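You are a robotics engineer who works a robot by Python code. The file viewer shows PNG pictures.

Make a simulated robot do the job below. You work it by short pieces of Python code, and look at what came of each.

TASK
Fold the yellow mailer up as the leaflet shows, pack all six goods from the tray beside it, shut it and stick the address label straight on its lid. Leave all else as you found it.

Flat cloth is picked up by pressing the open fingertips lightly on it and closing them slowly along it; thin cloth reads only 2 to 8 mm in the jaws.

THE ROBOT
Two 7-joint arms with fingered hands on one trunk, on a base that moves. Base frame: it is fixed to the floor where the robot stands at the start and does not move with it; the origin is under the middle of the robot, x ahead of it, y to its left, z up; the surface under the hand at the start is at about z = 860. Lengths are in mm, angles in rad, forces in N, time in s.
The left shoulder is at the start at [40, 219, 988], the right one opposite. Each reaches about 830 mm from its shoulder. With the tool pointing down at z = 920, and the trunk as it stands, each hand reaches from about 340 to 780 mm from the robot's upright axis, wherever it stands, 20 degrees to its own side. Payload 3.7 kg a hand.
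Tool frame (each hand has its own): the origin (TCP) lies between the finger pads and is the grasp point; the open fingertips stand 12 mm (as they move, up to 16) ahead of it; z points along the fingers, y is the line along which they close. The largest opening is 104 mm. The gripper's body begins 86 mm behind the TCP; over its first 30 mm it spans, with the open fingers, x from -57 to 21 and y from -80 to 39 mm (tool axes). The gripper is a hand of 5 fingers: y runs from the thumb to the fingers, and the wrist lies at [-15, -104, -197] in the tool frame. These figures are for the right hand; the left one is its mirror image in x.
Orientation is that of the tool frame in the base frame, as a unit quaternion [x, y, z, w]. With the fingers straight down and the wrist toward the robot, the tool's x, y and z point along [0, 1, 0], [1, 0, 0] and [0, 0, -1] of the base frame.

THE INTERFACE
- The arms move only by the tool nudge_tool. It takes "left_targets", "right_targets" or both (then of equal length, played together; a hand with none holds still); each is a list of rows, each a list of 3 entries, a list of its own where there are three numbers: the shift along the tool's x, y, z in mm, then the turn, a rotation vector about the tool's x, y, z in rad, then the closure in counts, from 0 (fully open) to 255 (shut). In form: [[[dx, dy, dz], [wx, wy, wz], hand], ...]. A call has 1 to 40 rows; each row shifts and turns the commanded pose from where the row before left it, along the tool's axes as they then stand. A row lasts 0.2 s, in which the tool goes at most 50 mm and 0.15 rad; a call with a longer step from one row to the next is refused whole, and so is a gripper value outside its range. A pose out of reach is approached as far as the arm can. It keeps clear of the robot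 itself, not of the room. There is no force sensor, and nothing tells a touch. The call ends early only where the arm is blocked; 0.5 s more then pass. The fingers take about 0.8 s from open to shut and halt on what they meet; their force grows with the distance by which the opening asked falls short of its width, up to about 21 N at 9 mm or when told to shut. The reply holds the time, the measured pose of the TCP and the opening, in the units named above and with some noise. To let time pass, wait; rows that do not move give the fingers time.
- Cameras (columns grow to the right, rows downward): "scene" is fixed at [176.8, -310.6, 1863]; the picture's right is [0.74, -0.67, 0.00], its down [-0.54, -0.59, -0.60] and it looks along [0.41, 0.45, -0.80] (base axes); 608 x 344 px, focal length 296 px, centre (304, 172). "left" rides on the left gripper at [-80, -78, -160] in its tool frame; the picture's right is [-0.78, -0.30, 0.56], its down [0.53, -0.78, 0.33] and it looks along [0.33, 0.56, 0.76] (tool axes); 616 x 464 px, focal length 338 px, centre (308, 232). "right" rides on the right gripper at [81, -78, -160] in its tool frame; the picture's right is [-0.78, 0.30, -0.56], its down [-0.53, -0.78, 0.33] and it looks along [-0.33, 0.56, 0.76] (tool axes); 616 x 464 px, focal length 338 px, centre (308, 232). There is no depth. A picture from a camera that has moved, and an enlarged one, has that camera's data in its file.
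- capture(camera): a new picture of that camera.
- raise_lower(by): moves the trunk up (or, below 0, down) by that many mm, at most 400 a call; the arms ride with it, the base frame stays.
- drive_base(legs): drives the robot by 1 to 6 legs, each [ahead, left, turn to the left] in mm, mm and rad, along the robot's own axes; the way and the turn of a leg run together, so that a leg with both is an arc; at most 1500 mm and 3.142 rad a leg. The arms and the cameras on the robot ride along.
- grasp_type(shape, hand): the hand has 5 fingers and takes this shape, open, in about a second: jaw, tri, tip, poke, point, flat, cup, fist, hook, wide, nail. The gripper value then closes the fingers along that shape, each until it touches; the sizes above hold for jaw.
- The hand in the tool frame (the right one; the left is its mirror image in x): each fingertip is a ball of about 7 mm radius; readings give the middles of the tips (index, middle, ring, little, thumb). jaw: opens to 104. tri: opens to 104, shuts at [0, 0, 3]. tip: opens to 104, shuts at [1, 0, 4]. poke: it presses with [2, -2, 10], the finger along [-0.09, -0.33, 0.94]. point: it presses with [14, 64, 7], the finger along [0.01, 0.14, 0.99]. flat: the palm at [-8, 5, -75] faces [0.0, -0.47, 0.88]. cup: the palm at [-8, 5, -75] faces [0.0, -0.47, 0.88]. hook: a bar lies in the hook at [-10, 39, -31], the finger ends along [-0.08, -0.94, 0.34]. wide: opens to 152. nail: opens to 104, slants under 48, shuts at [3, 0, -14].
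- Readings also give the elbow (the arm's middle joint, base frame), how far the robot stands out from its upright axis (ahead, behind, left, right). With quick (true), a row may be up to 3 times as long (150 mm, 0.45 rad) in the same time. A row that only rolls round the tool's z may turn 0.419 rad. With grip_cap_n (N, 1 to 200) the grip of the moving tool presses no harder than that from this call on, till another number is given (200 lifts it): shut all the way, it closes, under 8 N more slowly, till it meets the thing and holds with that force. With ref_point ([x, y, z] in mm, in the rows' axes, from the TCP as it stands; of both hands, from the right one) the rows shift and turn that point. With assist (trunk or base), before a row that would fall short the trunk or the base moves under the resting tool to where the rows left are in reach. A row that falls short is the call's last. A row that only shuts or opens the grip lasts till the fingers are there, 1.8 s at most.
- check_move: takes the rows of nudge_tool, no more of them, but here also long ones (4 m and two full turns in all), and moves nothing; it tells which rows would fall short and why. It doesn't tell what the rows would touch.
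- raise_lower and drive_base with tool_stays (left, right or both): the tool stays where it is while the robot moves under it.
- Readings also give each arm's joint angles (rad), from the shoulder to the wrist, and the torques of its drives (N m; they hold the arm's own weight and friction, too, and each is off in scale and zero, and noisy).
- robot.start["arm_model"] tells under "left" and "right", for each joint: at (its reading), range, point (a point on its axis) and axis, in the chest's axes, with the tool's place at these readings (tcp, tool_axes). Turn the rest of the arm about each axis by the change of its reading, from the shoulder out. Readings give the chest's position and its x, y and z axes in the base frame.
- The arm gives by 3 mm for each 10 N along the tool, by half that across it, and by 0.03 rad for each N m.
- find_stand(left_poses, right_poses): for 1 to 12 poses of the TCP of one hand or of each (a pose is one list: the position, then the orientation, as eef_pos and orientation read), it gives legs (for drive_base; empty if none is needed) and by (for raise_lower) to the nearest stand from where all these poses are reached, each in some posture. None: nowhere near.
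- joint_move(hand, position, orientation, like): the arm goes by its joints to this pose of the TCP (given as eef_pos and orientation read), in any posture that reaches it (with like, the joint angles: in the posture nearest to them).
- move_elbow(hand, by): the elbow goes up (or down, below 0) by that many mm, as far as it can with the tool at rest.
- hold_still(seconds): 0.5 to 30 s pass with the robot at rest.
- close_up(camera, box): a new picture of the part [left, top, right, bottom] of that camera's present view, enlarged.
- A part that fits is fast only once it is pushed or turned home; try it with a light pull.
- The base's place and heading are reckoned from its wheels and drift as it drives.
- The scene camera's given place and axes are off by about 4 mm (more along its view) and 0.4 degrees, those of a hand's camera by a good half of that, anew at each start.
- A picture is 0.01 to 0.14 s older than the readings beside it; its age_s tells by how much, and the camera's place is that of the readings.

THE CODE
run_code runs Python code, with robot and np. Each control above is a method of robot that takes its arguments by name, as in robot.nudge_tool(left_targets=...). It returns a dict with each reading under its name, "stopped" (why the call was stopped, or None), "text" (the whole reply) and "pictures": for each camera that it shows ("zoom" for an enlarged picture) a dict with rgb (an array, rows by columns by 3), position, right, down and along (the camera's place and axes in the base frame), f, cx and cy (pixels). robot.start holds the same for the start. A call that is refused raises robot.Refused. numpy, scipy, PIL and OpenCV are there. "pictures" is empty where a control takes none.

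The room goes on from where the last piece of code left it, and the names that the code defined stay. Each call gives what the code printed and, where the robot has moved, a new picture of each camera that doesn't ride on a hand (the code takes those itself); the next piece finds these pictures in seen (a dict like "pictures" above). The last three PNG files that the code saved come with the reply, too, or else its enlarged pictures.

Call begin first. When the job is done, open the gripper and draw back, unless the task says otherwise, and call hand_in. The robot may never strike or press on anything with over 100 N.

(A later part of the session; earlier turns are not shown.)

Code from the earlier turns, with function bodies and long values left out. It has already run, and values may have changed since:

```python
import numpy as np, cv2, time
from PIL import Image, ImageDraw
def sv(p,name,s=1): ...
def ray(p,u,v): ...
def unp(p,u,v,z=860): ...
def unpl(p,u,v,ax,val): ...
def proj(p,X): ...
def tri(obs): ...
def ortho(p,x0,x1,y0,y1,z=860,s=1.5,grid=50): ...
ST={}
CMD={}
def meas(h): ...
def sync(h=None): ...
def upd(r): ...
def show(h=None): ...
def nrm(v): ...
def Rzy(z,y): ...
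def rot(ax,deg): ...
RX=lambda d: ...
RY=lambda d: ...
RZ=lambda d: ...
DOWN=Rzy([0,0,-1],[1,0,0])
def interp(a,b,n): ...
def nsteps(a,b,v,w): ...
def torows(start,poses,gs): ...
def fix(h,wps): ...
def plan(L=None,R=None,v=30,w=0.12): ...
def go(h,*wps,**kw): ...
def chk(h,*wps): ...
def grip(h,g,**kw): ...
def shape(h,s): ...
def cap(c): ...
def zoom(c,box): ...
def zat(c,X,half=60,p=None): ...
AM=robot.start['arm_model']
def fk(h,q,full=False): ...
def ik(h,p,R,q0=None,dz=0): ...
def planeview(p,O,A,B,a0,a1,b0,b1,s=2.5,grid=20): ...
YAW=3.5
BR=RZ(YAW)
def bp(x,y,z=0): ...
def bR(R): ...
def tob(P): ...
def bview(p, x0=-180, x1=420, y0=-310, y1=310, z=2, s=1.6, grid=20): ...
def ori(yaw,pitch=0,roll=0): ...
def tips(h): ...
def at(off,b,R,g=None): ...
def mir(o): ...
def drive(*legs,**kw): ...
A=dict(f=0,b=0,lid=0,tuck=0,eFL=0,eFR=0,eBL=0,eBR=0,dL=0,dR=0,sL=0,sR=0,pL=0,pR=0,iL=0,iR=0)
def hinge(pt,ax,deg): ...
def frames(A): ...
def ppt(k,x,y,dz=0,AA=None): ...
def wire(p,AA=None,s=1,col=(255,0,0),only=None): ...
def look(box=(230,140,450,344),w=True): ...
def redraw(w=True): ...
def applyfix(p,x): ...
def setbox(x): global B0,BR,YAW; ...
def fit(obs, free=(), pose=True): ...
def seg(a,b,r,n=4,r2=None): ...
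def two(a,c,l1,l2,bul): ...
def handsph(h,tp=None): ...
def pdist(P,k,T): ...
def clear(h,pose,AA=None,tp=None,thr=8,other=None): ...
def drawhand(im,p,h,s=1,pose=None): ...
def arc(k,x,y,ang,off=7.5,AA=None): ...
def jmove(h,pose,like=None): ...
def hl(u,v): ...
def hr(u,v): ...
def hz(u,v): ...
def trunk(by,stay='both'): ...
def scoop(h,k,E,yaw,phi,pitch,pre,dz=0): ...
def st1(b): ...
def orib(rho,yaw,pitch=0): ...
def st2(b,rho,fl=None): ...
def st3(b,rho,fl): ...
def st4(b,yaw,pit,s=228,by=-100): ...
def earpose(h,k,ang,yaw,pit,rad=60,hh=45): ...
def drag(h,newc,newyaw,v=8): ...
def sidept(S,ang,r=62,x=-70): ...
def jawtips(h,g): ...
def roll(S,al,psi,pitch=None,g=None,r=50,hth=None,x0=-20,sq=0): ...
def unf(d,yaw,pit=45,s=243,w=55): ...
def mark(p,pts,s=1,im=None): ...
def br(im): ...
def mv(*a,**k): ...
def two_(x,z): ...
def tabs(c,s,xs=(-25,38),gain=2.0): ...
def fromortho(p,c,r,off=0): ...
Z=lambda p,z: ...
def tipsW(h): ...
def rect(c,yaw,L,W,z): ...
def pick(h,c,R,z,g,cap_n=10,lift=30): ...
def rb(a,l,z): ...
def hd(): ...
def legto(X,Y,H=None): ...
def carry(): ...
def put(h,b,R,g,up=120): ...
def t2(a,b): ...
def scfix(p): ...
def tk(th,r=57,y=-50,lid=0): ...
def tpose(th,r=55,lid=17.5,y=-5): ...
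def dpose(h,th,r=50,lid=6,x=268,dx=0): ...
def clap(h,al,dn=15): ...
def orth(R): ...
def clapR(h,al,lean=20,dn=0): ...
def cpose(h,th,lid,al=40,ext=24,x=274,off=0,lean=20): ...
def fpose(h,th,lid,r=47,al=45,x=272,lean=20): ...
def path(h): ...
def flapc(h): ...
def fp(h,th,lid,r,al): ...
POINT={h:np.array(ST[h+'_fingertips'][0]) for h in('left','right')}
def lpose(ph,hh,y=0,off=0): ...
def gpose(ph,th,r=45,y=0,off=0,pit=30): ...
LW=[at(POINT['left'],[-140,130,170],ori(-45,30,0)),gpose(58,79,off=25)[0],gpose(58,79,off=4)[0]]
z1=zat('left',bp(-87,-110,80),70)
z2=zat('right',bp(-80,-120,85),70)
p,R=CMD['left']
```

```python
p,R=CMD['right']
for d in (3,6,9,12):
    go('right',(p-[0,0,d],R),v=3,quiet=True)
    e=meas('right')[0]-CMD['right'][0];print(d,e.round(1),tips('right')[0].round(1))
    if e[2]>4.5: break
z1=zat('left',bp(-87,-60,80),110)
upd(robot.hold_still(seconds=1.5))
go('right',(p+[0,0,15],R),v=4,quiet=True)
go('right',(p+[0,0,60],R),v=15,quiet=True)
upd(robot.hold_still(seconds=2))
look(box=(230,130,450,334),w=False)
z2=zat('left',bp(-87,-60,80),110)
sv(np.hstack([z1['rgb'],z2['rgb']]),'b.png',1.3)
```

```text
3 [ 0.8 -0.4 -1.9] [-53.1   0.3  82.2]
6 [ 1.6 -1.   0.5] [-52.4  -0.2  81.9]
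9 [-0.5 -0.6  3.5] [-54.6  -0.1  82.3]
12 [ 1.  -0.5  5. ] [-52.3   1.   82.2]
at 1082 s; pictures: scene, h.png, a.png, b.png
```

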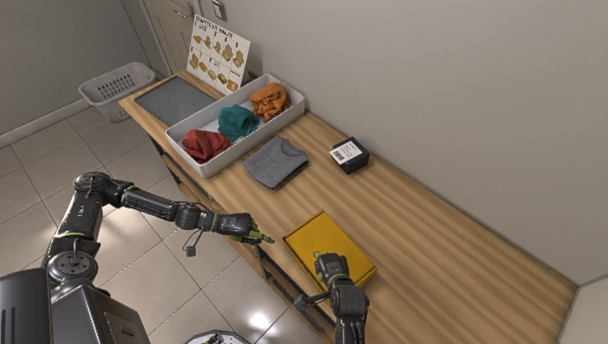

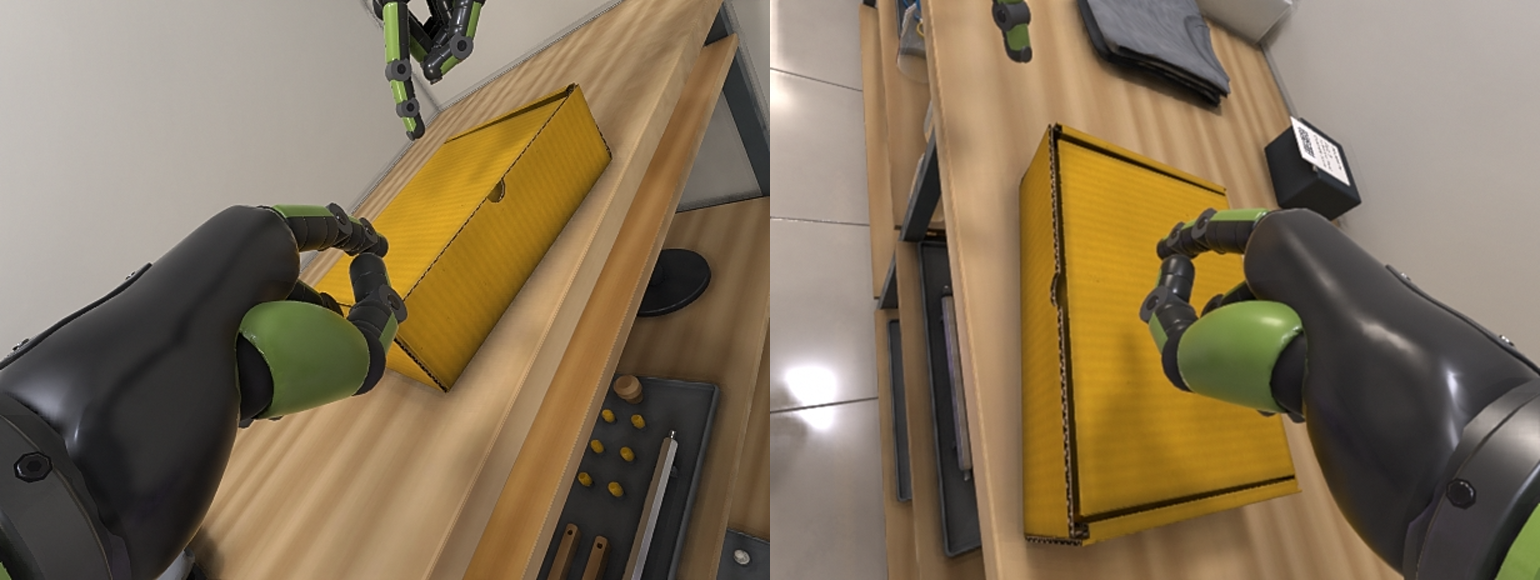

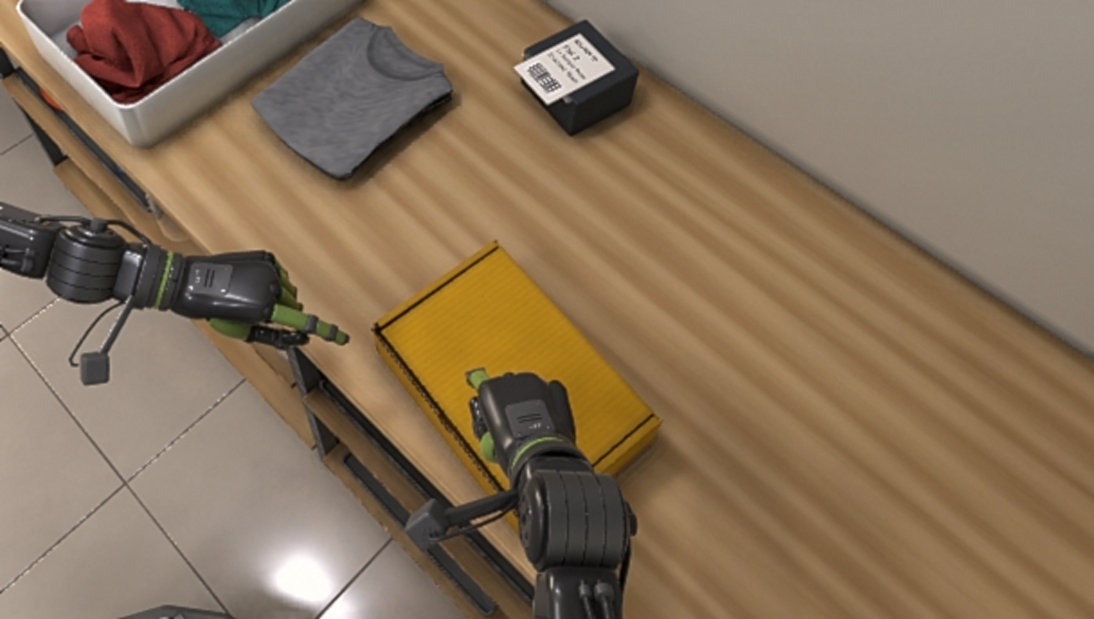

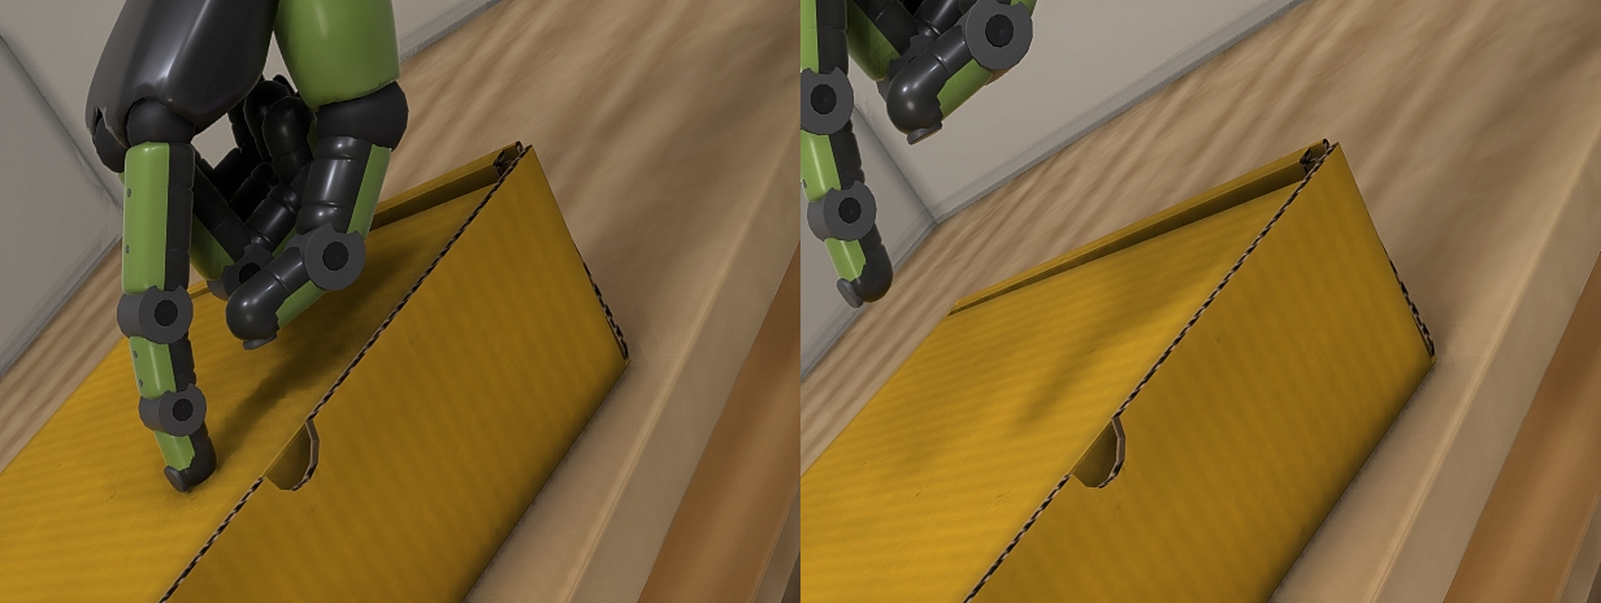

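```python
A.update(lid=92.3,tuck=88,dL=90,dR=90)
mv(L=[([380,130,1080],RZ(-10)@RY(-15)@DOWN)],R=[([340,-300,1080],RZ(20)@RY(-10)@DOWN)],v=30)
drive(legto(45,-50))
shape('left','jaw')
LBL=np.array([850,140,935.])
go('left',([680,230,1030],RZ(-5)@RY(-20)@DOWN),v=30)
pa=cap('left');za=zat('left',LBL,90)
sv(pa,'a.png',1.4);sv(za,'b.png',1.5)
```

```text
left p [ 380.2  130.2 1082.5] err [0.2 0.2 2.5] rot [-0.007  0.002 -0.002] w 0.0 q [ 1.23  1.12 -1.    2.23  0.87 -1.34  0.98] el [ 104.  422. 1158.]
right p [ 340.7 -302.3 1078.5] err [ 0.7 -2.3 -1.5] rot [ 0.002 -0.004 -0.002] w 0.0 q [ 1.42  1.11 -1.19  2.08  1.21 -1.09  0.56] el [  14. -567. 1184.]
base [43.3, -49.9, -0.104]
left p [ 678.6  229.7 1029.3] err [-1.4 -0.3 -0.7] rot [ 0.004  0.005 -0.001] w 103.0 q [ 1.1   1.12 -1.02  1.77  0.76 -0.93  0.77] el [ 277.  426. 1139.]
at 1088 s; pictures: scene, a.png, b.png
```

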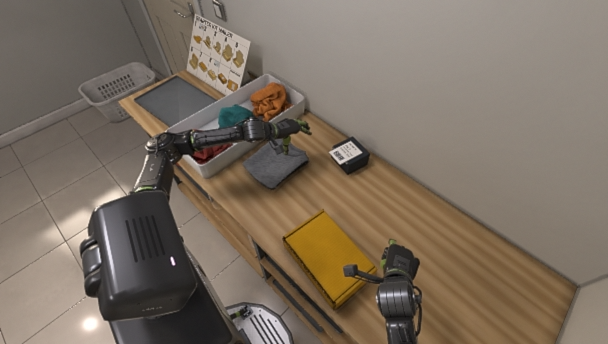

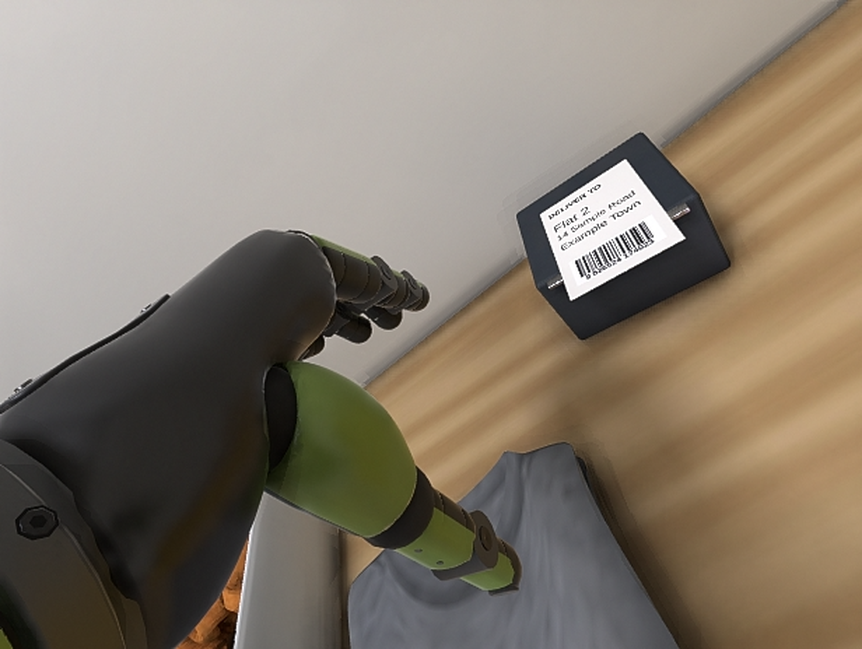

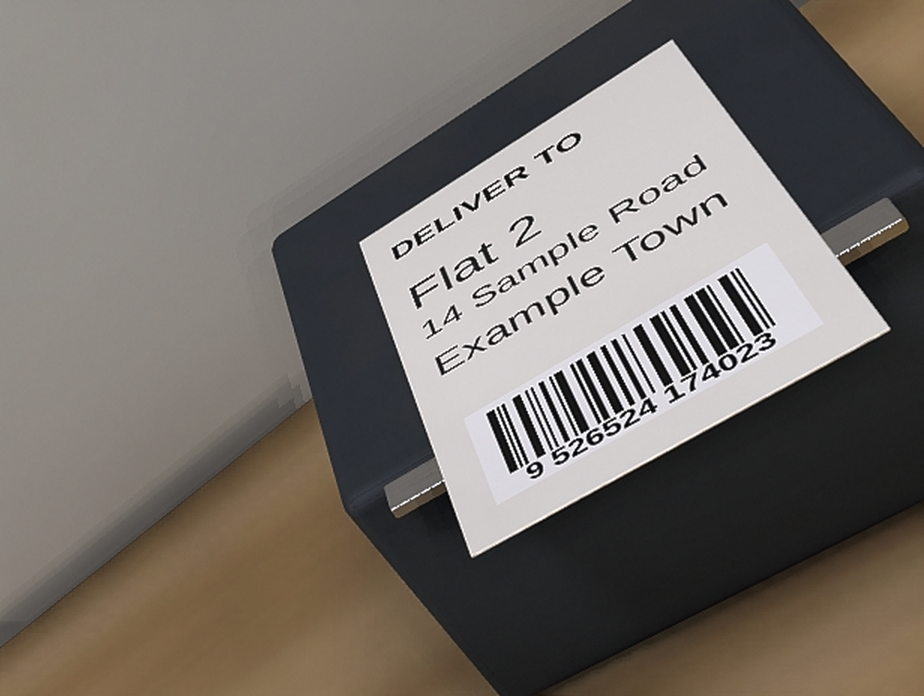

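```python
shape('right','jaw')
go('right',([690,-30,1010],RZ(25)@RY(-20)@DOWN),v=30)
pb=cap('right');zb=zat('right',LBL,100)
go('left',([740,300,1000],RZ(-30)@RY(-10)@DOWN),v=25)
pc=cap('left');zc=zat('left',LBL,100)
sv(np.hstack([pb['rgb'],pc['rgb']]),'a.png');sv(zb,'b.png',1.5);sv(zc,'c.png',1.5)
```

```text
right p [ 688.7  -29.1 1011. ] err [-1.3  0.9  1. ] rot [-0.002  0.002 -0.002] w 101.1 q [ 1.33  0.19 -1.33  1.31  0.69 -0.87  0.73] el [ 357. -342. 1132.]
left p [738.7 299.9 998.8] err [-1.3 -0.1 -1.2] rot [ 0.001 -0.003 -0.002] w 103.0 q [ 1.25  0.92 -1.02  0.96  1.64 -0.96 -0.55] el [ 328.  385. 1149.]
at 1094 s; pictures: scene, a.png, b.png, c.png
```

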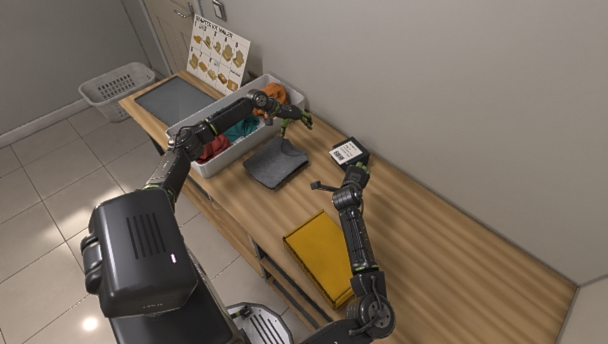

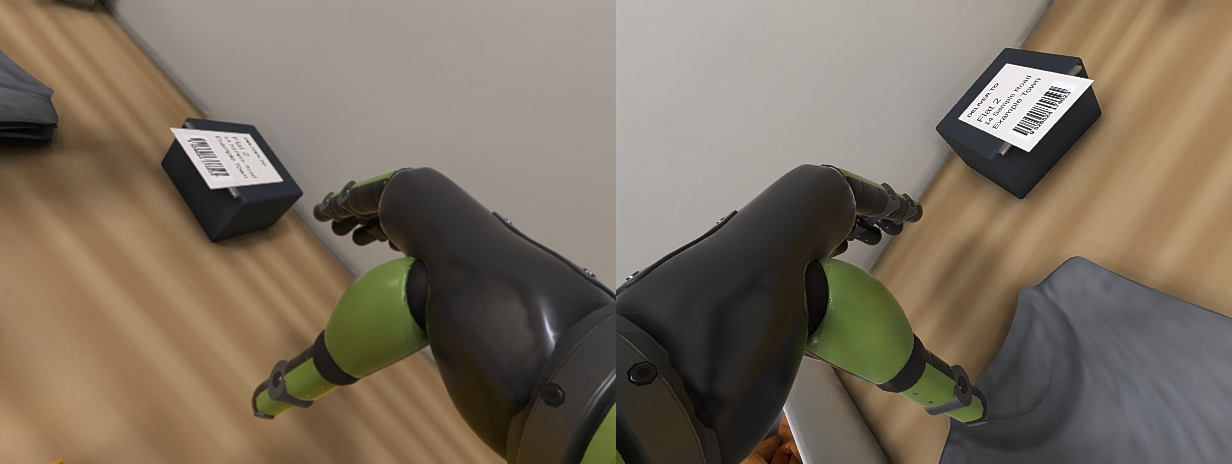

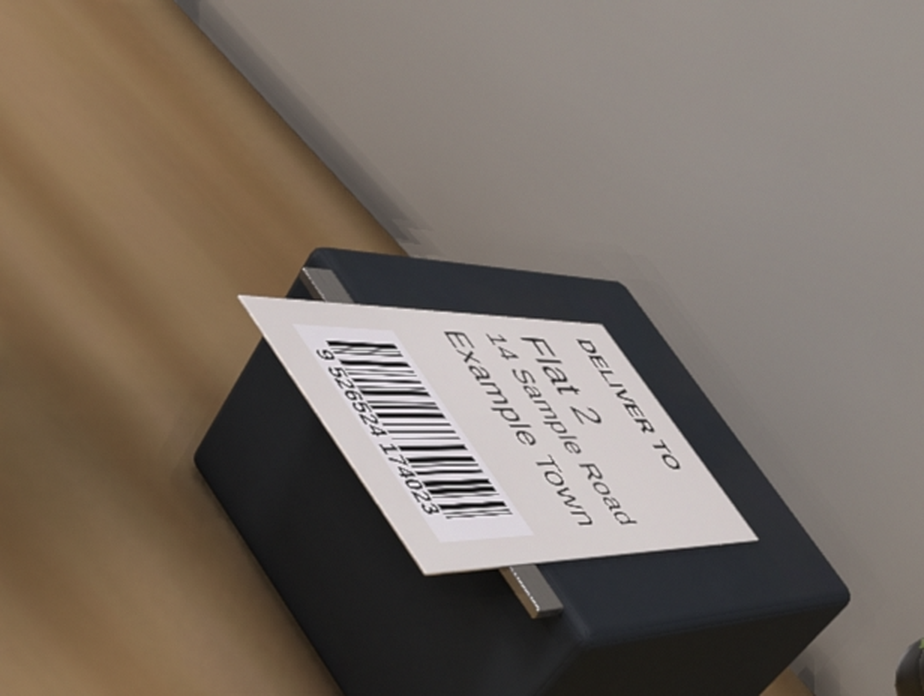

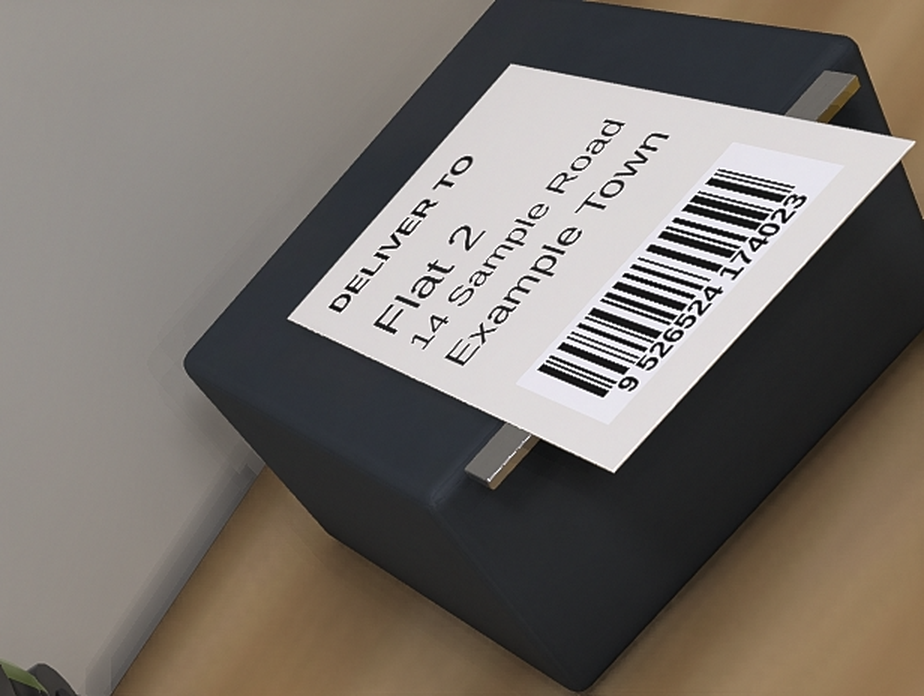

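```python
def T3(a,b,c):
    o=[(p,uv[0]/1.5,uv[1]/1.5) for p,uv in((za,a),(zb,b),(zc,c)) if uv]
    X,r=tri(o);return X,r
pts={'NL':((472,557),(238,295),(615,472)),'NR':((890,329),(425,575),(915,141)),'FR':((672,40),(758,540),(511,64)),'FL':((360,242),(602,324),(288,319)),
'barLf':((391,511),(301,269),(489,482)),'barRf':((906,219),(538,613),(857,77)),'dispFL':((345,510),(318,249),(432,503)),'dispBL':((273,247),(620,282),(185,362)),'footFL':(None,(195,462),(582,691))}
LC={}
for k,v in pts.items(): X,r=T3(*v);LC[k]=X;print(k,X.round(1),r)
ax=(LC['FL']+LC['FR']-LC['NL']-LC['NR'])/2;wd=(LC['NL']+LC['FL']-LC['NR']-LC['FR'])/2
print(np.linalg.norm(ax),np.linalg.norm(wd),np.degrees(np.arctan2(ax[1],ax[0])),np.degrees(np.arctan2(-wd[0],wd[1])),ax,wd)
Hm=cv2.getPerspectiveTransform(np.float32([(256,158),(1101,341),(989,826),(146,720)]),np.float32([(87.5,134.5),(87.5,-134.5),(-87.5,-134.5),(-87.5,134.5)]))
print(cv2.perspectiveTransform(np.float32([[(632,337),(865,383),(793,712),(559,679)]]),Hm))
```

```text
NL [794.4 162.  936.8] [4.7, 4.5, 3.4]
NR [779.1  87.3 937.6] [5.2, 3.0, 2.9]
FR [891.1  65.3 937.8] [2.4, 0.9, 1.6]
FL [907.  139.9 937.1] [2.1, 1.0, 1.1]
barLf [820.8 169.1 935.5] [4.2, 2.5, 2.5]
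barRf [800.4  70.9 936.4] [3.7, 1.9, 1.9]
dispFL [832.6 175.8 934. ] [6.2, 4.1, 3.5]
dispBL [936.3 155.1 934.7] [3.9, 1.7, 2.0]
footFL [832.3 174.6 862.2] [2.1, 2.2]
114.41987319200479 76.2679734321962 -11.120764364723279 -11.800606410650861 [112.271 -22.069   0.239] [15.597 74.653 -0.711]
[[[ 56.992  18.025]
  [ 57.205 -58.066]
  [-56.839 -58.395]
  [-56.848  18.16 ]]]
at 1094 s; pictures: none, as the robot has not moved
```

```python
LY=-11.5;LN=(LC['NL']+LC['NR'])/2;LD=RZ(LY)[:,0]
def upR(yaw,tilt=0): return RZ(yaw)@RY(tilt)@Rzy([1,0,0],[0,0,-1])
RPk=upR(LY);PPk=LN+8.5*LD
RPl=upR(YAW,21);PPl=bp(-43,-20,118)
rng=np.random.default_rng(0);rg=np.array(AM['left']['range']);seen_=[]
for i in range(40):
    q0=rng.uniform(rg[:,0],rg[:,1]);q,e=ik('left',PPk,RPk,q0=q0)
    if e<1:
        q2,e2=ik('left',PPl+[130,0,0]+[0,100,0],RPl,q0=q)
        m=np.minimum(q-rg[:,0],rg[:,1]-q).min();m2=np.minimum(q2-rg[:,0],rg[:,1]-q2).min()
        if m>0.2: print(q.round(2),fk('left',q,True)[2][3].round(),round(m,2),'|',q2.round(2),round(e2,1),round(m2,2))
```

```text
[ 1.16  0.66 -1.4   1.27  0.59 -0.65 -2.23] [ 369.  320. 1099.] 0.77 | [ 1.3   0.42 -1.45  1.96  0.78 -1.62 -1.68] 0.0 0.39
[ 1.09  0.65 -1.27  1.27 -2.56  0.69  0.82] [ 363.  318. 1083.] 0.3 | [ 1.19  0.4  -1.34  1.96 -2.43  1.69  1.39] 0.0 0.32
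[ 1.31  0.67 -1.67  1.27 -2.53  0.58  1.09] [ 379.  320. 1132.] 0.33 | [ 1.5   0.42 -1.68  1.96 -2.25  1.47  1.6 ] 0.0 0.54
[ 0.85  0.53 -0.8   1.27 -2.66  0.82  0.5 ] [ 343.  291. 1025.] 0.21 | [ 0.93  0.31 -1.05  1.96 -2.65  1.85  1.15] 0.0 0.16
[ 0.8   0.49 -0.69  1.27  0.46 -0.85 -2.71] [ 339.  281. 1013.] 0.29 | [ 0.82  0.23 -0.92  1.96  0.37 -1.91 -2.13] 0.0 0.1
[ 1.57  0.6  -2.14  1.27 -2.58  0.45  1.5 ] [ 397.  301. 1190.] 0.28 | [ 1.84  0.32 -2.06  1.96 -2.08  1.17  1.81] 0.0 0.51
[ 1.32  0.67 -1.68  1.27 -2.53  0.58  1.1 ] [ 380.  320. 1134.] 0.33 | [ 1.51  0.42 -1.69  1.96 -2.24  1.46  1.61] 0.0 0.54
[ 0.68 -0.12  0.29  1.27  0.04 -1.02  2.75] [317. 111. 967.] 0.25 | [ 0.34 -0.4  -0.23  2.04 -0.39 -1.85  3.  ] 40.3 0.0
[ 1.08  0.65 -1.27  1.27 -2.57  0.69  0.82] [ 363.  317. 1083.] 0.3 | [ 1.19  0.4  -1.34  1.96 -2.43  1.69  1.39] 0.0 0.31
at 1094 s; pictures: none, as the robot has not moved
```

```python
go('right',([600,-120,1040],RZ(25)@RY(-20)@DOWN),v=30,quiet=True)
go('left',([650,190,1100],RZ(LY)@RY(-40)@DOWN),v=30,quiet=True)
shape('left','tri')
P1=PPk-130*LD+[0,0,130]
q,e=ik('left',P1,RPk,q0=[1.16,0.66,-1.4,1.27,0.59,-0.65,-2.23]);print(q.round(2),e)
jmove('left',(P1,RPk),like=q)
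print(chk('left',(PPk-50*LD,RPk),(PPk,RPk)).split('\n')[0])
grip('left',175);print(ST['left_width'],ST['left_fingertips'])
look(box=(230,110,450,314),w=False)
```

```text
[ 1.29  1.05 -1.32  1.99  0.7  -1.04 -2.13] 0.0012372838849758966
left p [ 667.7  149.5 1066.6] err [ 0.   0.6 -0.6] rot [ 0.002  0.002 -0.002] w 102.2 q [ 1.32  1.06 -1.34  2.    0.71 -1.04 -2.13] el [ 303.  411. 1161.]
every row is in reach
33.5 [[-8.6, 23.2, 3.9], [9.1, 24.3, 4.0], [24.7, -6.4, -55.7], [37.2, -7.6, -60.3], [0.5, -24.3, 2.5]]
at 1104 s; pictures: scene, h.png, a.png
```

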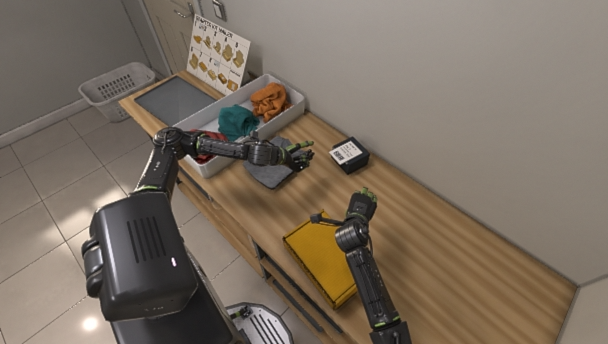

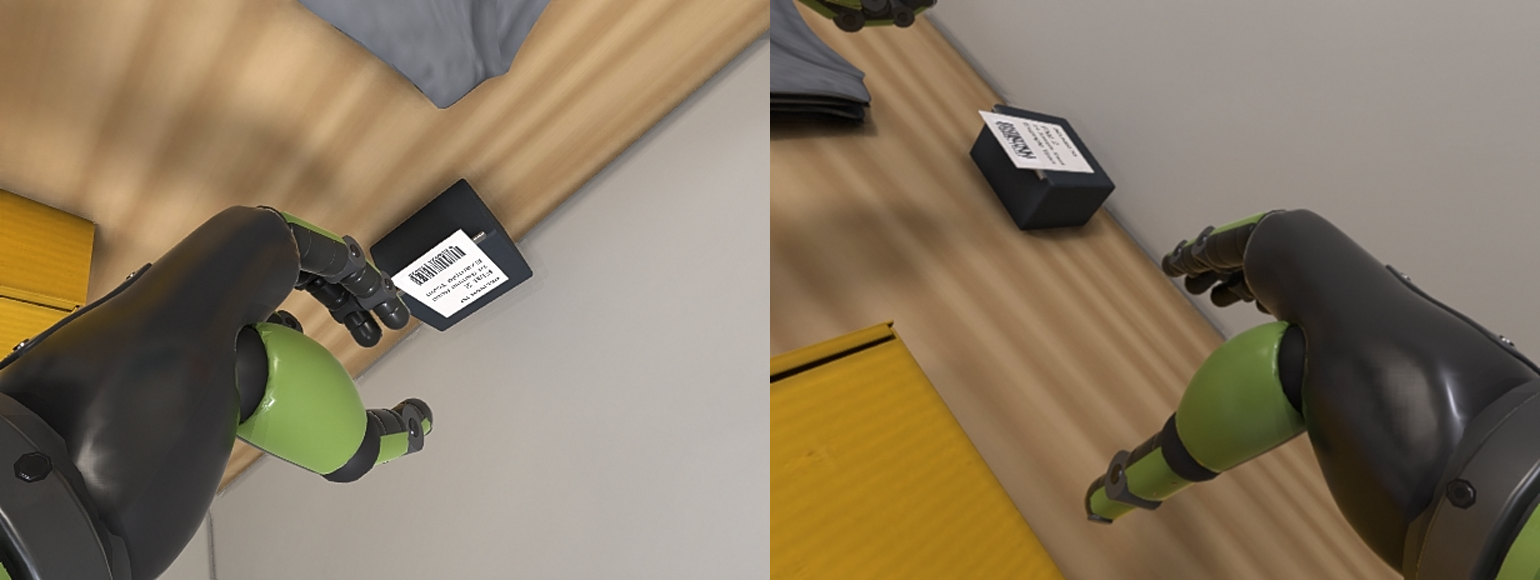

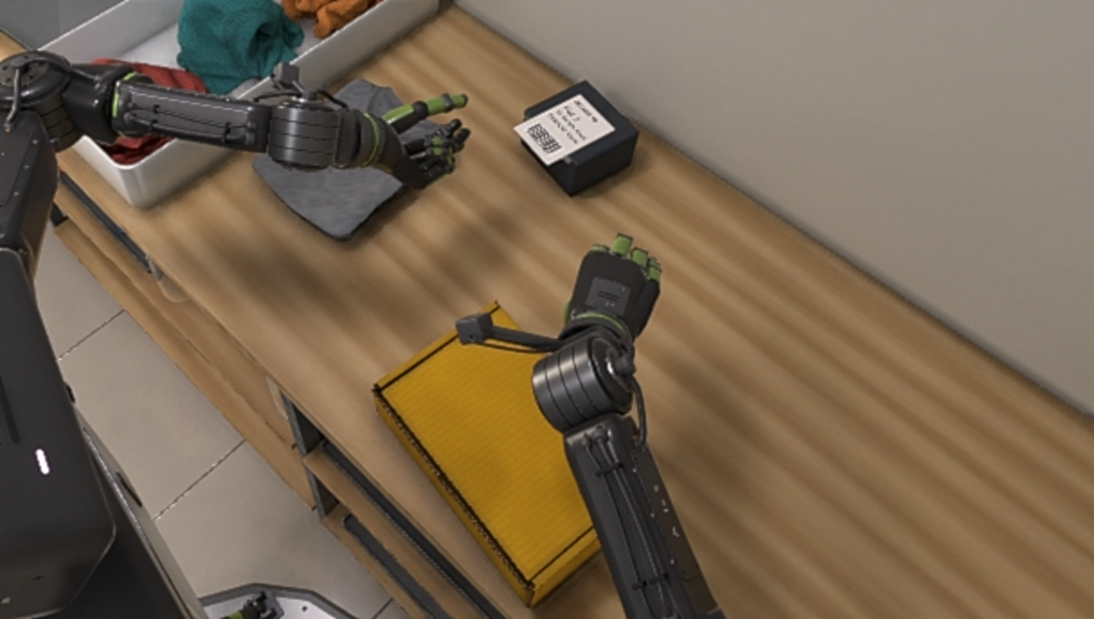

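```python
PPk=LN+8.5*LD;PPk[2]=936.5
go('left',(PPk-60*LD+[0,0,15],RPk),v=25,quiet=True)
go('left',(PPk-32*LD,RPk),v=10)
go('right',([720,-90,985],RZ(35)@RY(-35)@DOWN),v=25,quiet=True)
pa=cap('left');pb=cap('right')
za=zat('left',PPk-10*LD+[0,0,0],130);zb=zat('right',PPk-10*LD,90)
M=[LC[k] for k in('NL','NR','FR','FL')]+list(tipsW('left')[[0,1,4]])
sv(mark(za,M,1.5),'a.png');sv(mark(zb,M,1.5),'b.png')
```

```text
left p [763.  129.5 936.4] err [-0.7  0.1 -0.1] rot [0.002 0.002 0.002] w 33.5 q [ 1.15  0.76 -1.43  1.44  0.52 -0.7  -2.13] el [ 348.  343. 1103.]
at 1109 s; pictures: scene, a.png, b.png
```

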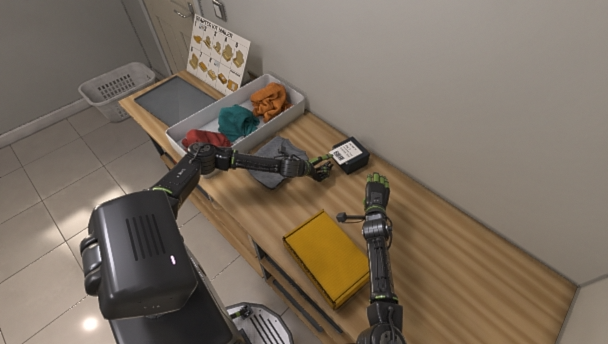

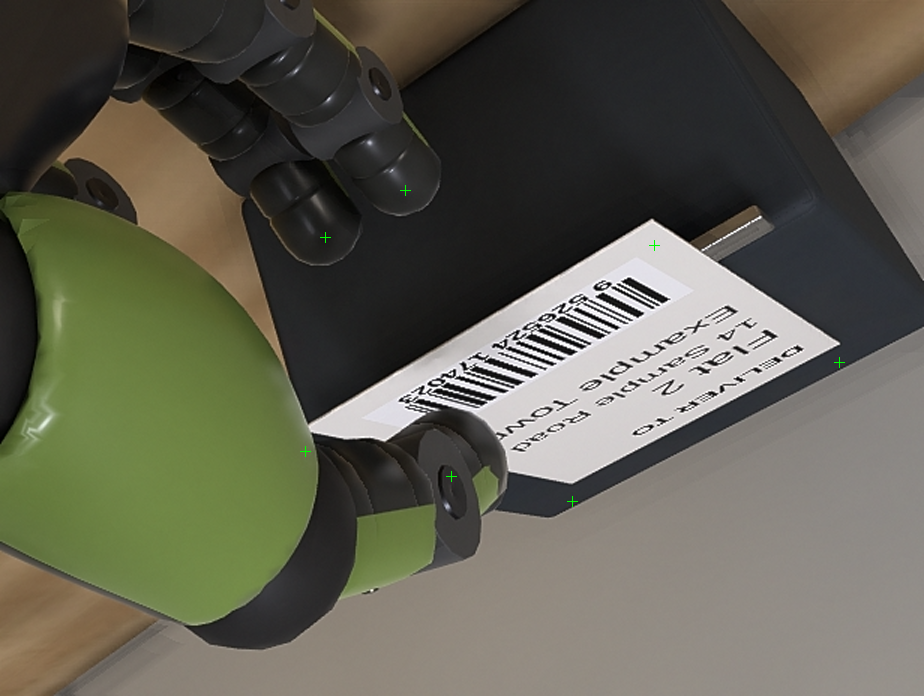

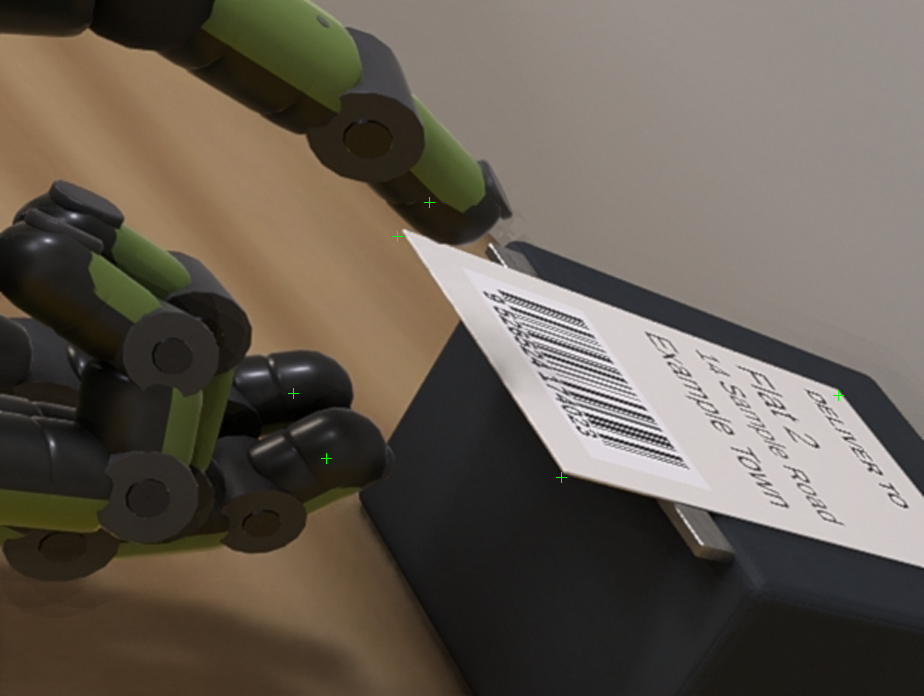

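```python
PPk[2]=935.7
go('left',(PPk,RPk),v=6)
z0=zat('right',PPk,80)
go('left',(PPk,RPk,205),(PPk,RPk,225),(PPk,RPk,240),v=6,grip_cap_n=14,quiet=True)
grip('left',255,grip_cap_n=14);show('left');print(ST['left_fingertips'])
za=zat('left',PPk+30*LD,130);zb=zat('right',PPk,80)
sv(np.hstack([z0['rgb'],zb['rgb']]),'b.png',1.3);sv(za,'a.png',1.3)
```

```text
left p [794.7 123.4 936.6] err [-0.4  0.4  0.9] rot [0.004 0.002 0.   ] w 33.5 q [ 1.18  0.67 -1.45  1.27  0.6  -0.64 -2.21] el [ 366.  320. 1106.]
left p [793.6 122.6 936.2] err [-1.5 -0.4  0.5] rot [ 0.002 -0.     0.   ] w 5.0 q [ 1.18  0.67 -1.45  1.27  0.6  -0.64 -2.21] el [ 367.  321. 1105.]
[[-7.8, 6.1, 2.1], [8.9, 6.3, 1.9], [24.9, -6.5, -63.6], [37.5, -6.2, -69.6], [-0.4, -4.5, 1.1]]
at 1114 s; pictures: scene, b.png, a.png
```

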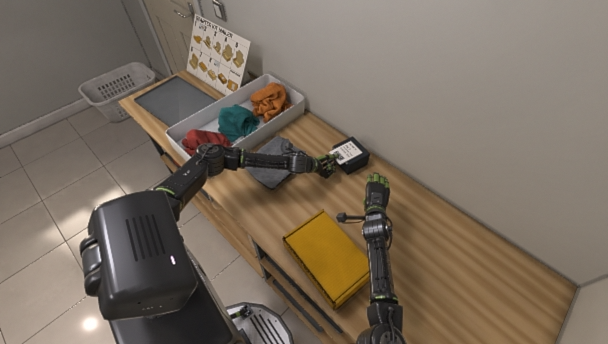

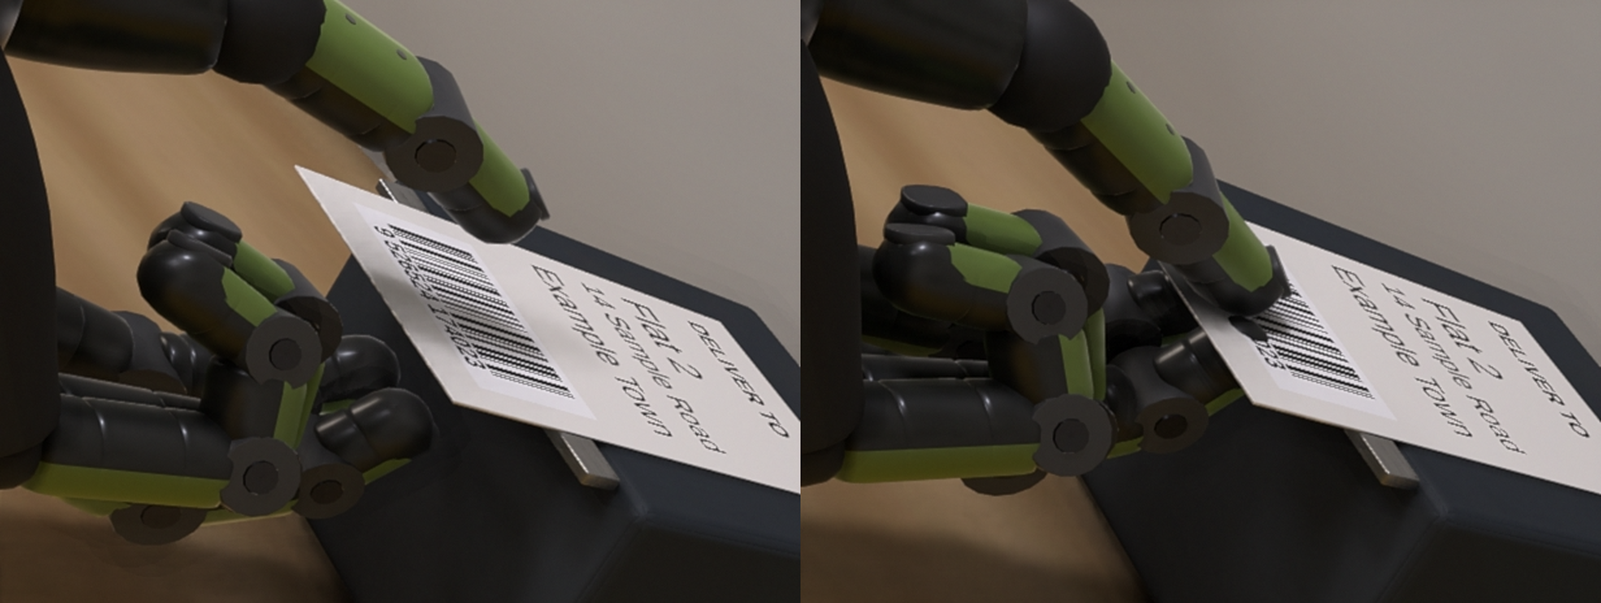

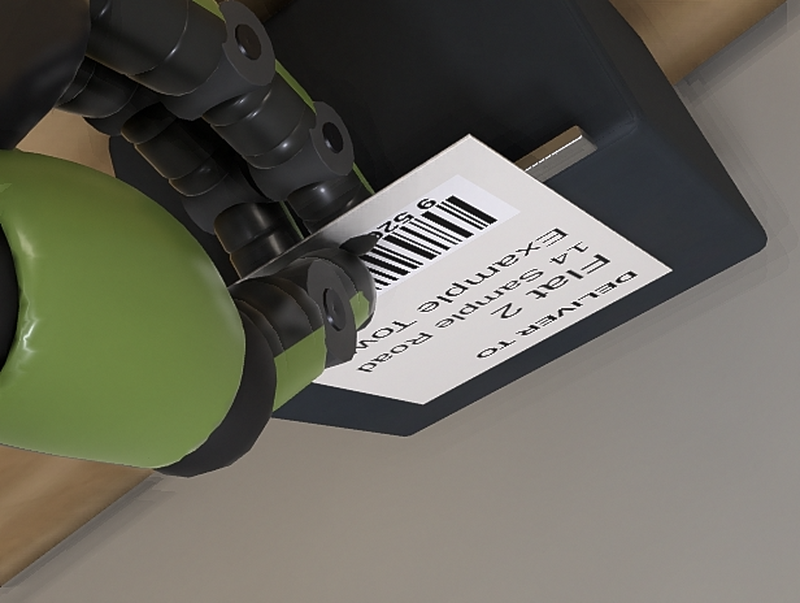

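```python
go('left',(PPk-8*LD+[0,0,2],RPk),(PPk-25*LD+[0,0,6],RPk),v=3)
z0=zat('right',PPk,110);za=zat('left',PPk+10*LD,150)
sv(np.hstack([z0['rgb'],za['rgb']]),'b.png',1.3);print(ST['left_fingertips'])
```

```text
left p [769.8 128.3 941.4] err [-0.8  0.3 -0.3] rot [ 0.003  0.003 -0.001] w 5.0 q [ 1.17  0.74 -1.44  1.41  0.55 -0.7  -2.15] el [ 354.  339. 1108.]
[[-7.8, 7.3, 2.5], [8.9, 6.3, 1.9], [24.8, -5.4, -64.6], [37.5, -6.2, -69.6], [-0.7, -3.7, 0.5]]
at 1116 s; pictures: scene, b.png
```

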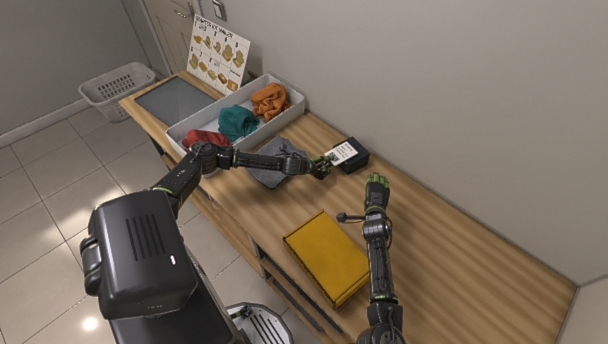

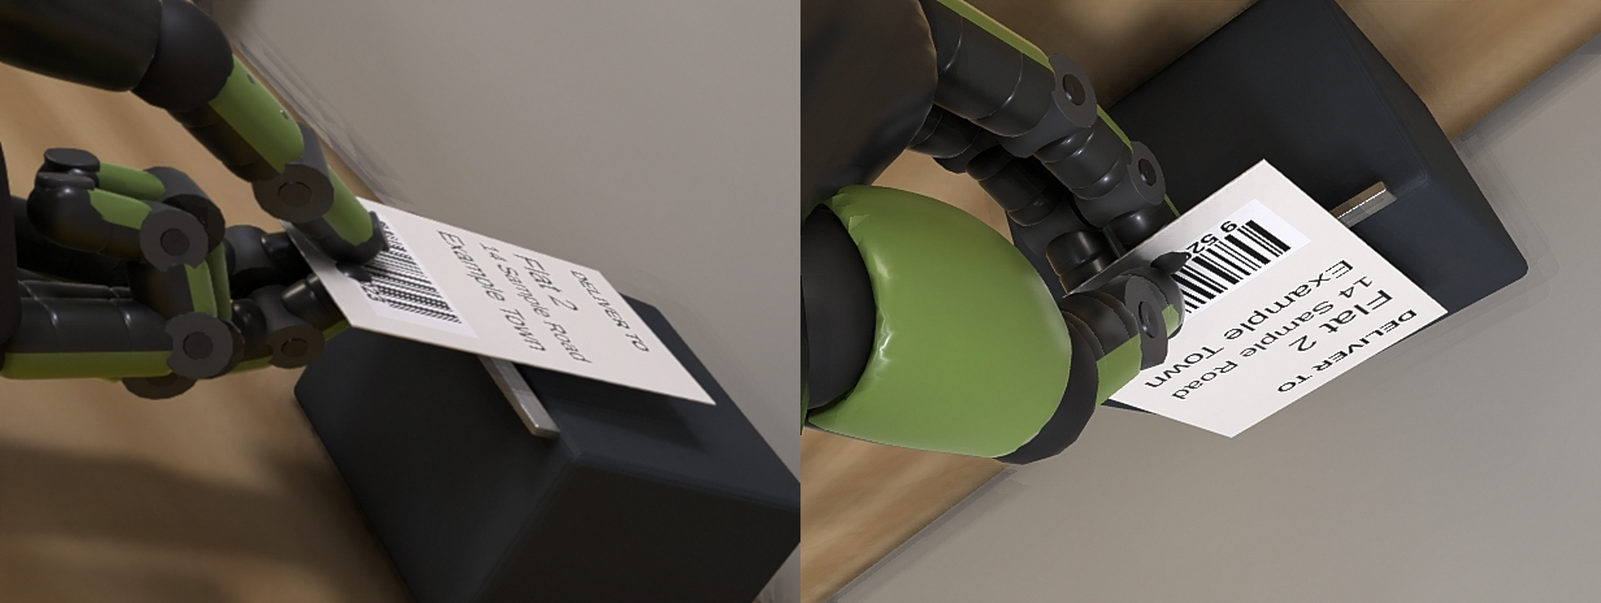

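```python
go('right',([560,-280,1060],RZ(25)@RY(-15)@DOWN),v=30,quiet=True)
go('left',(PPk-60*LD+[0,0,50],RPk),v=12,quiet=True)
go('left',([640,60,1040],upR(-8,15)),v=18,w=0.05)
print(legto(-130,-170))
drive(legto(-130,-170))
shape('right','point');POINT['right']=np.array(ST['right_fingertips'][0])
show();look(box=(230,130,450,334))
```

```text
left p [ 639.3   60.8 1039.7] err [-0.7  0.8 -0.3] rot [ 0.004  0.001 -0.   ] w 5.0 q [ 1.39  0.75 -1.38  1.93  0.87 -1.4  -1.99] el [ 367.  340. 1165.]
[np.float64(-159.6968225105422), np.float64(-137.42104962499877), 0]
base [-129.3, -168.0, -0.107]
left p [ 469.5  -60.7 1039.1] err [ 0.4  0.4 -0.4] rot [-0.002  0.     0.   ] w 5.0 q [ 1.39  0.75 -1.38  1.93  0.87 -1.4  -2.  ] el [ 197.  220. 1162.]
right p [ 389.6 -398.5 1059.6] err [ 0.4  0.8 -1.4] rot [-0.001  0.003  0.   ] w 96.1 q [ 1.49  1.03 -1.4   1.94  1.18 -0.84  0.5 ] el [  36. -667. 1190.]
at 1126 s; pictures: scene, h.png, a.png
```

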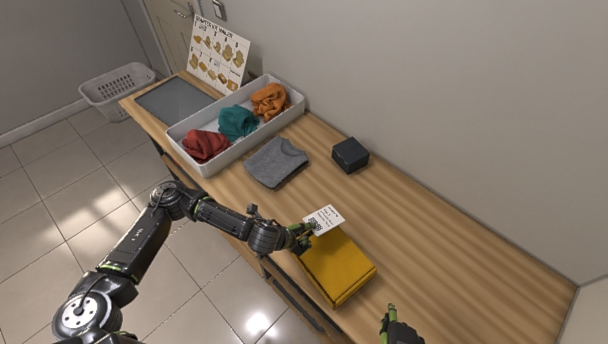

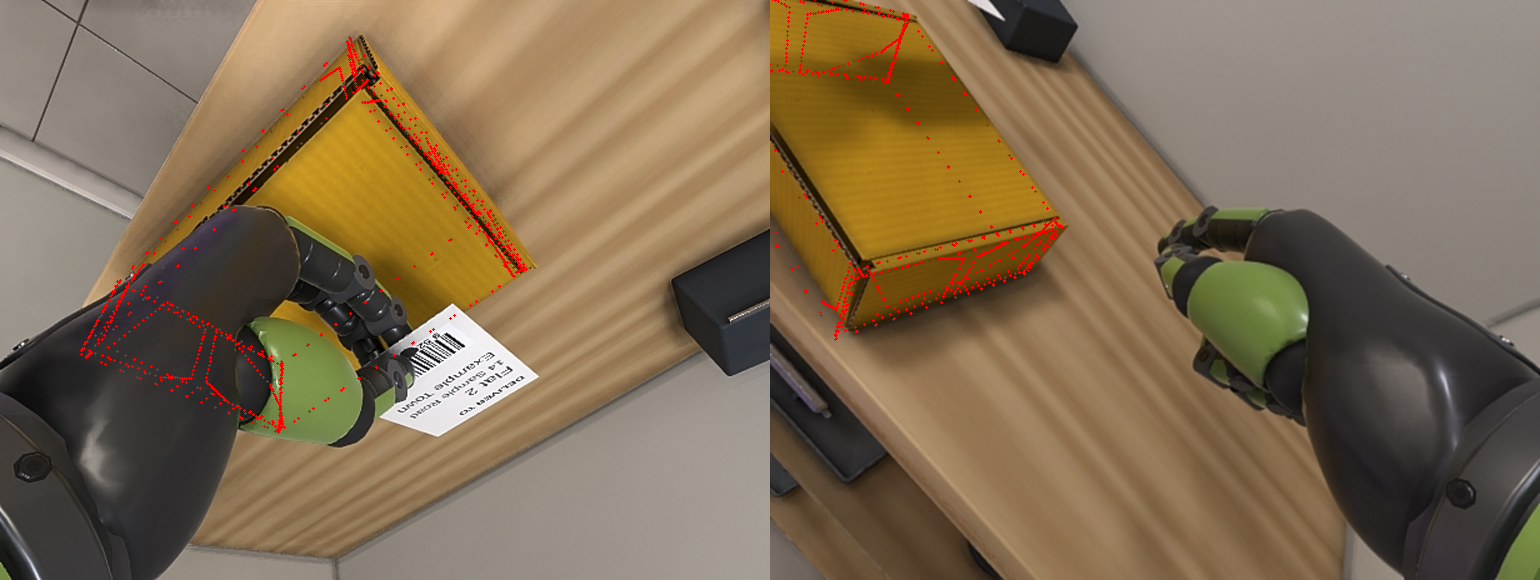

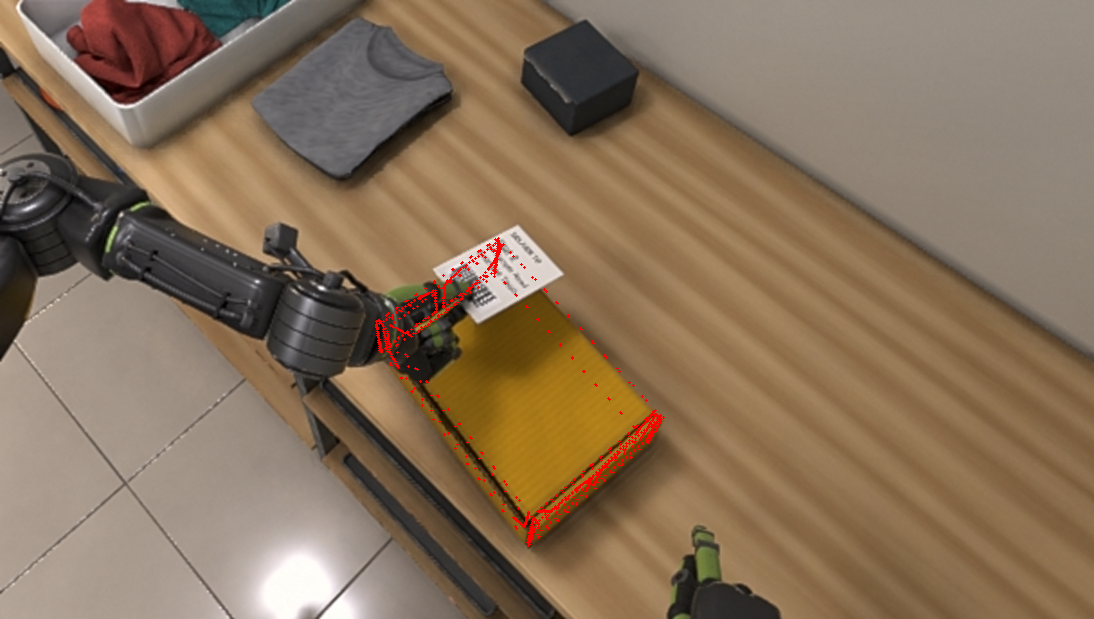

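```python
obs=[hl(378,78)+('sL',-87.5,212.5),hl(535,266)+('sL',87.5,212.5),hl(362,36)+('base',-87.5,134.5),
 hr(868,272)+('sR',-87.5,-212.5),hr(1067,226)+('sR',87.5,-212.5),hr(850,330)+('base',-87.5,-134.5),hr(917,17)+('sL',87.5,212.5)]
fit(obs,free=[],pose=True)
RPl=upR(YAW,25);PPl=bp(-42,-20,150)
RV=ori(55,10,0);PV=at(POINT['right'],[60,-130,170],RV)
print(chk('left',(PPl,RPl),(PPl-[0,0,40],RPl)).split('\n')[0],chk('right',PV).split('\n')[0],clear('right',PV,other=(PPl,RPl)))
go('left',(PPl,RPl),v=15,w=0.05)
go('right',PV,v=25)
look(box=(250,170,410,310))
```

```text
fit [ 483.3 -127.8] -5.81 {} res [-0.6  1.3  1.   4.  -0.2  3.6  0.6 -1.2 -1.  -3.2 -3.   1.7 -4.7 -3.4]
every row is in reach every row is in reach 
left p [ 439.9 -142.8 1012.1] err [0.4 0.7 2.1] rot [-0.001  0.002 -0.003] w 5.2 q [ 1.4   0.47 -1.39  1.79  0.97 -1.56 -1.87] el [ 235.  140. 1155.]
right p [ 500.2 -318.2 1020. ] err [0.4 1.2 1. ] rot [ 0.    -0.001  0.001] w 96.1 q [ 1.44  0.51 -1.33  1.16  1.7  -0.91 -0.43] el [ 156. -557. 1170.]
at 1131 s; pictures: scene, h.png, a.png
```

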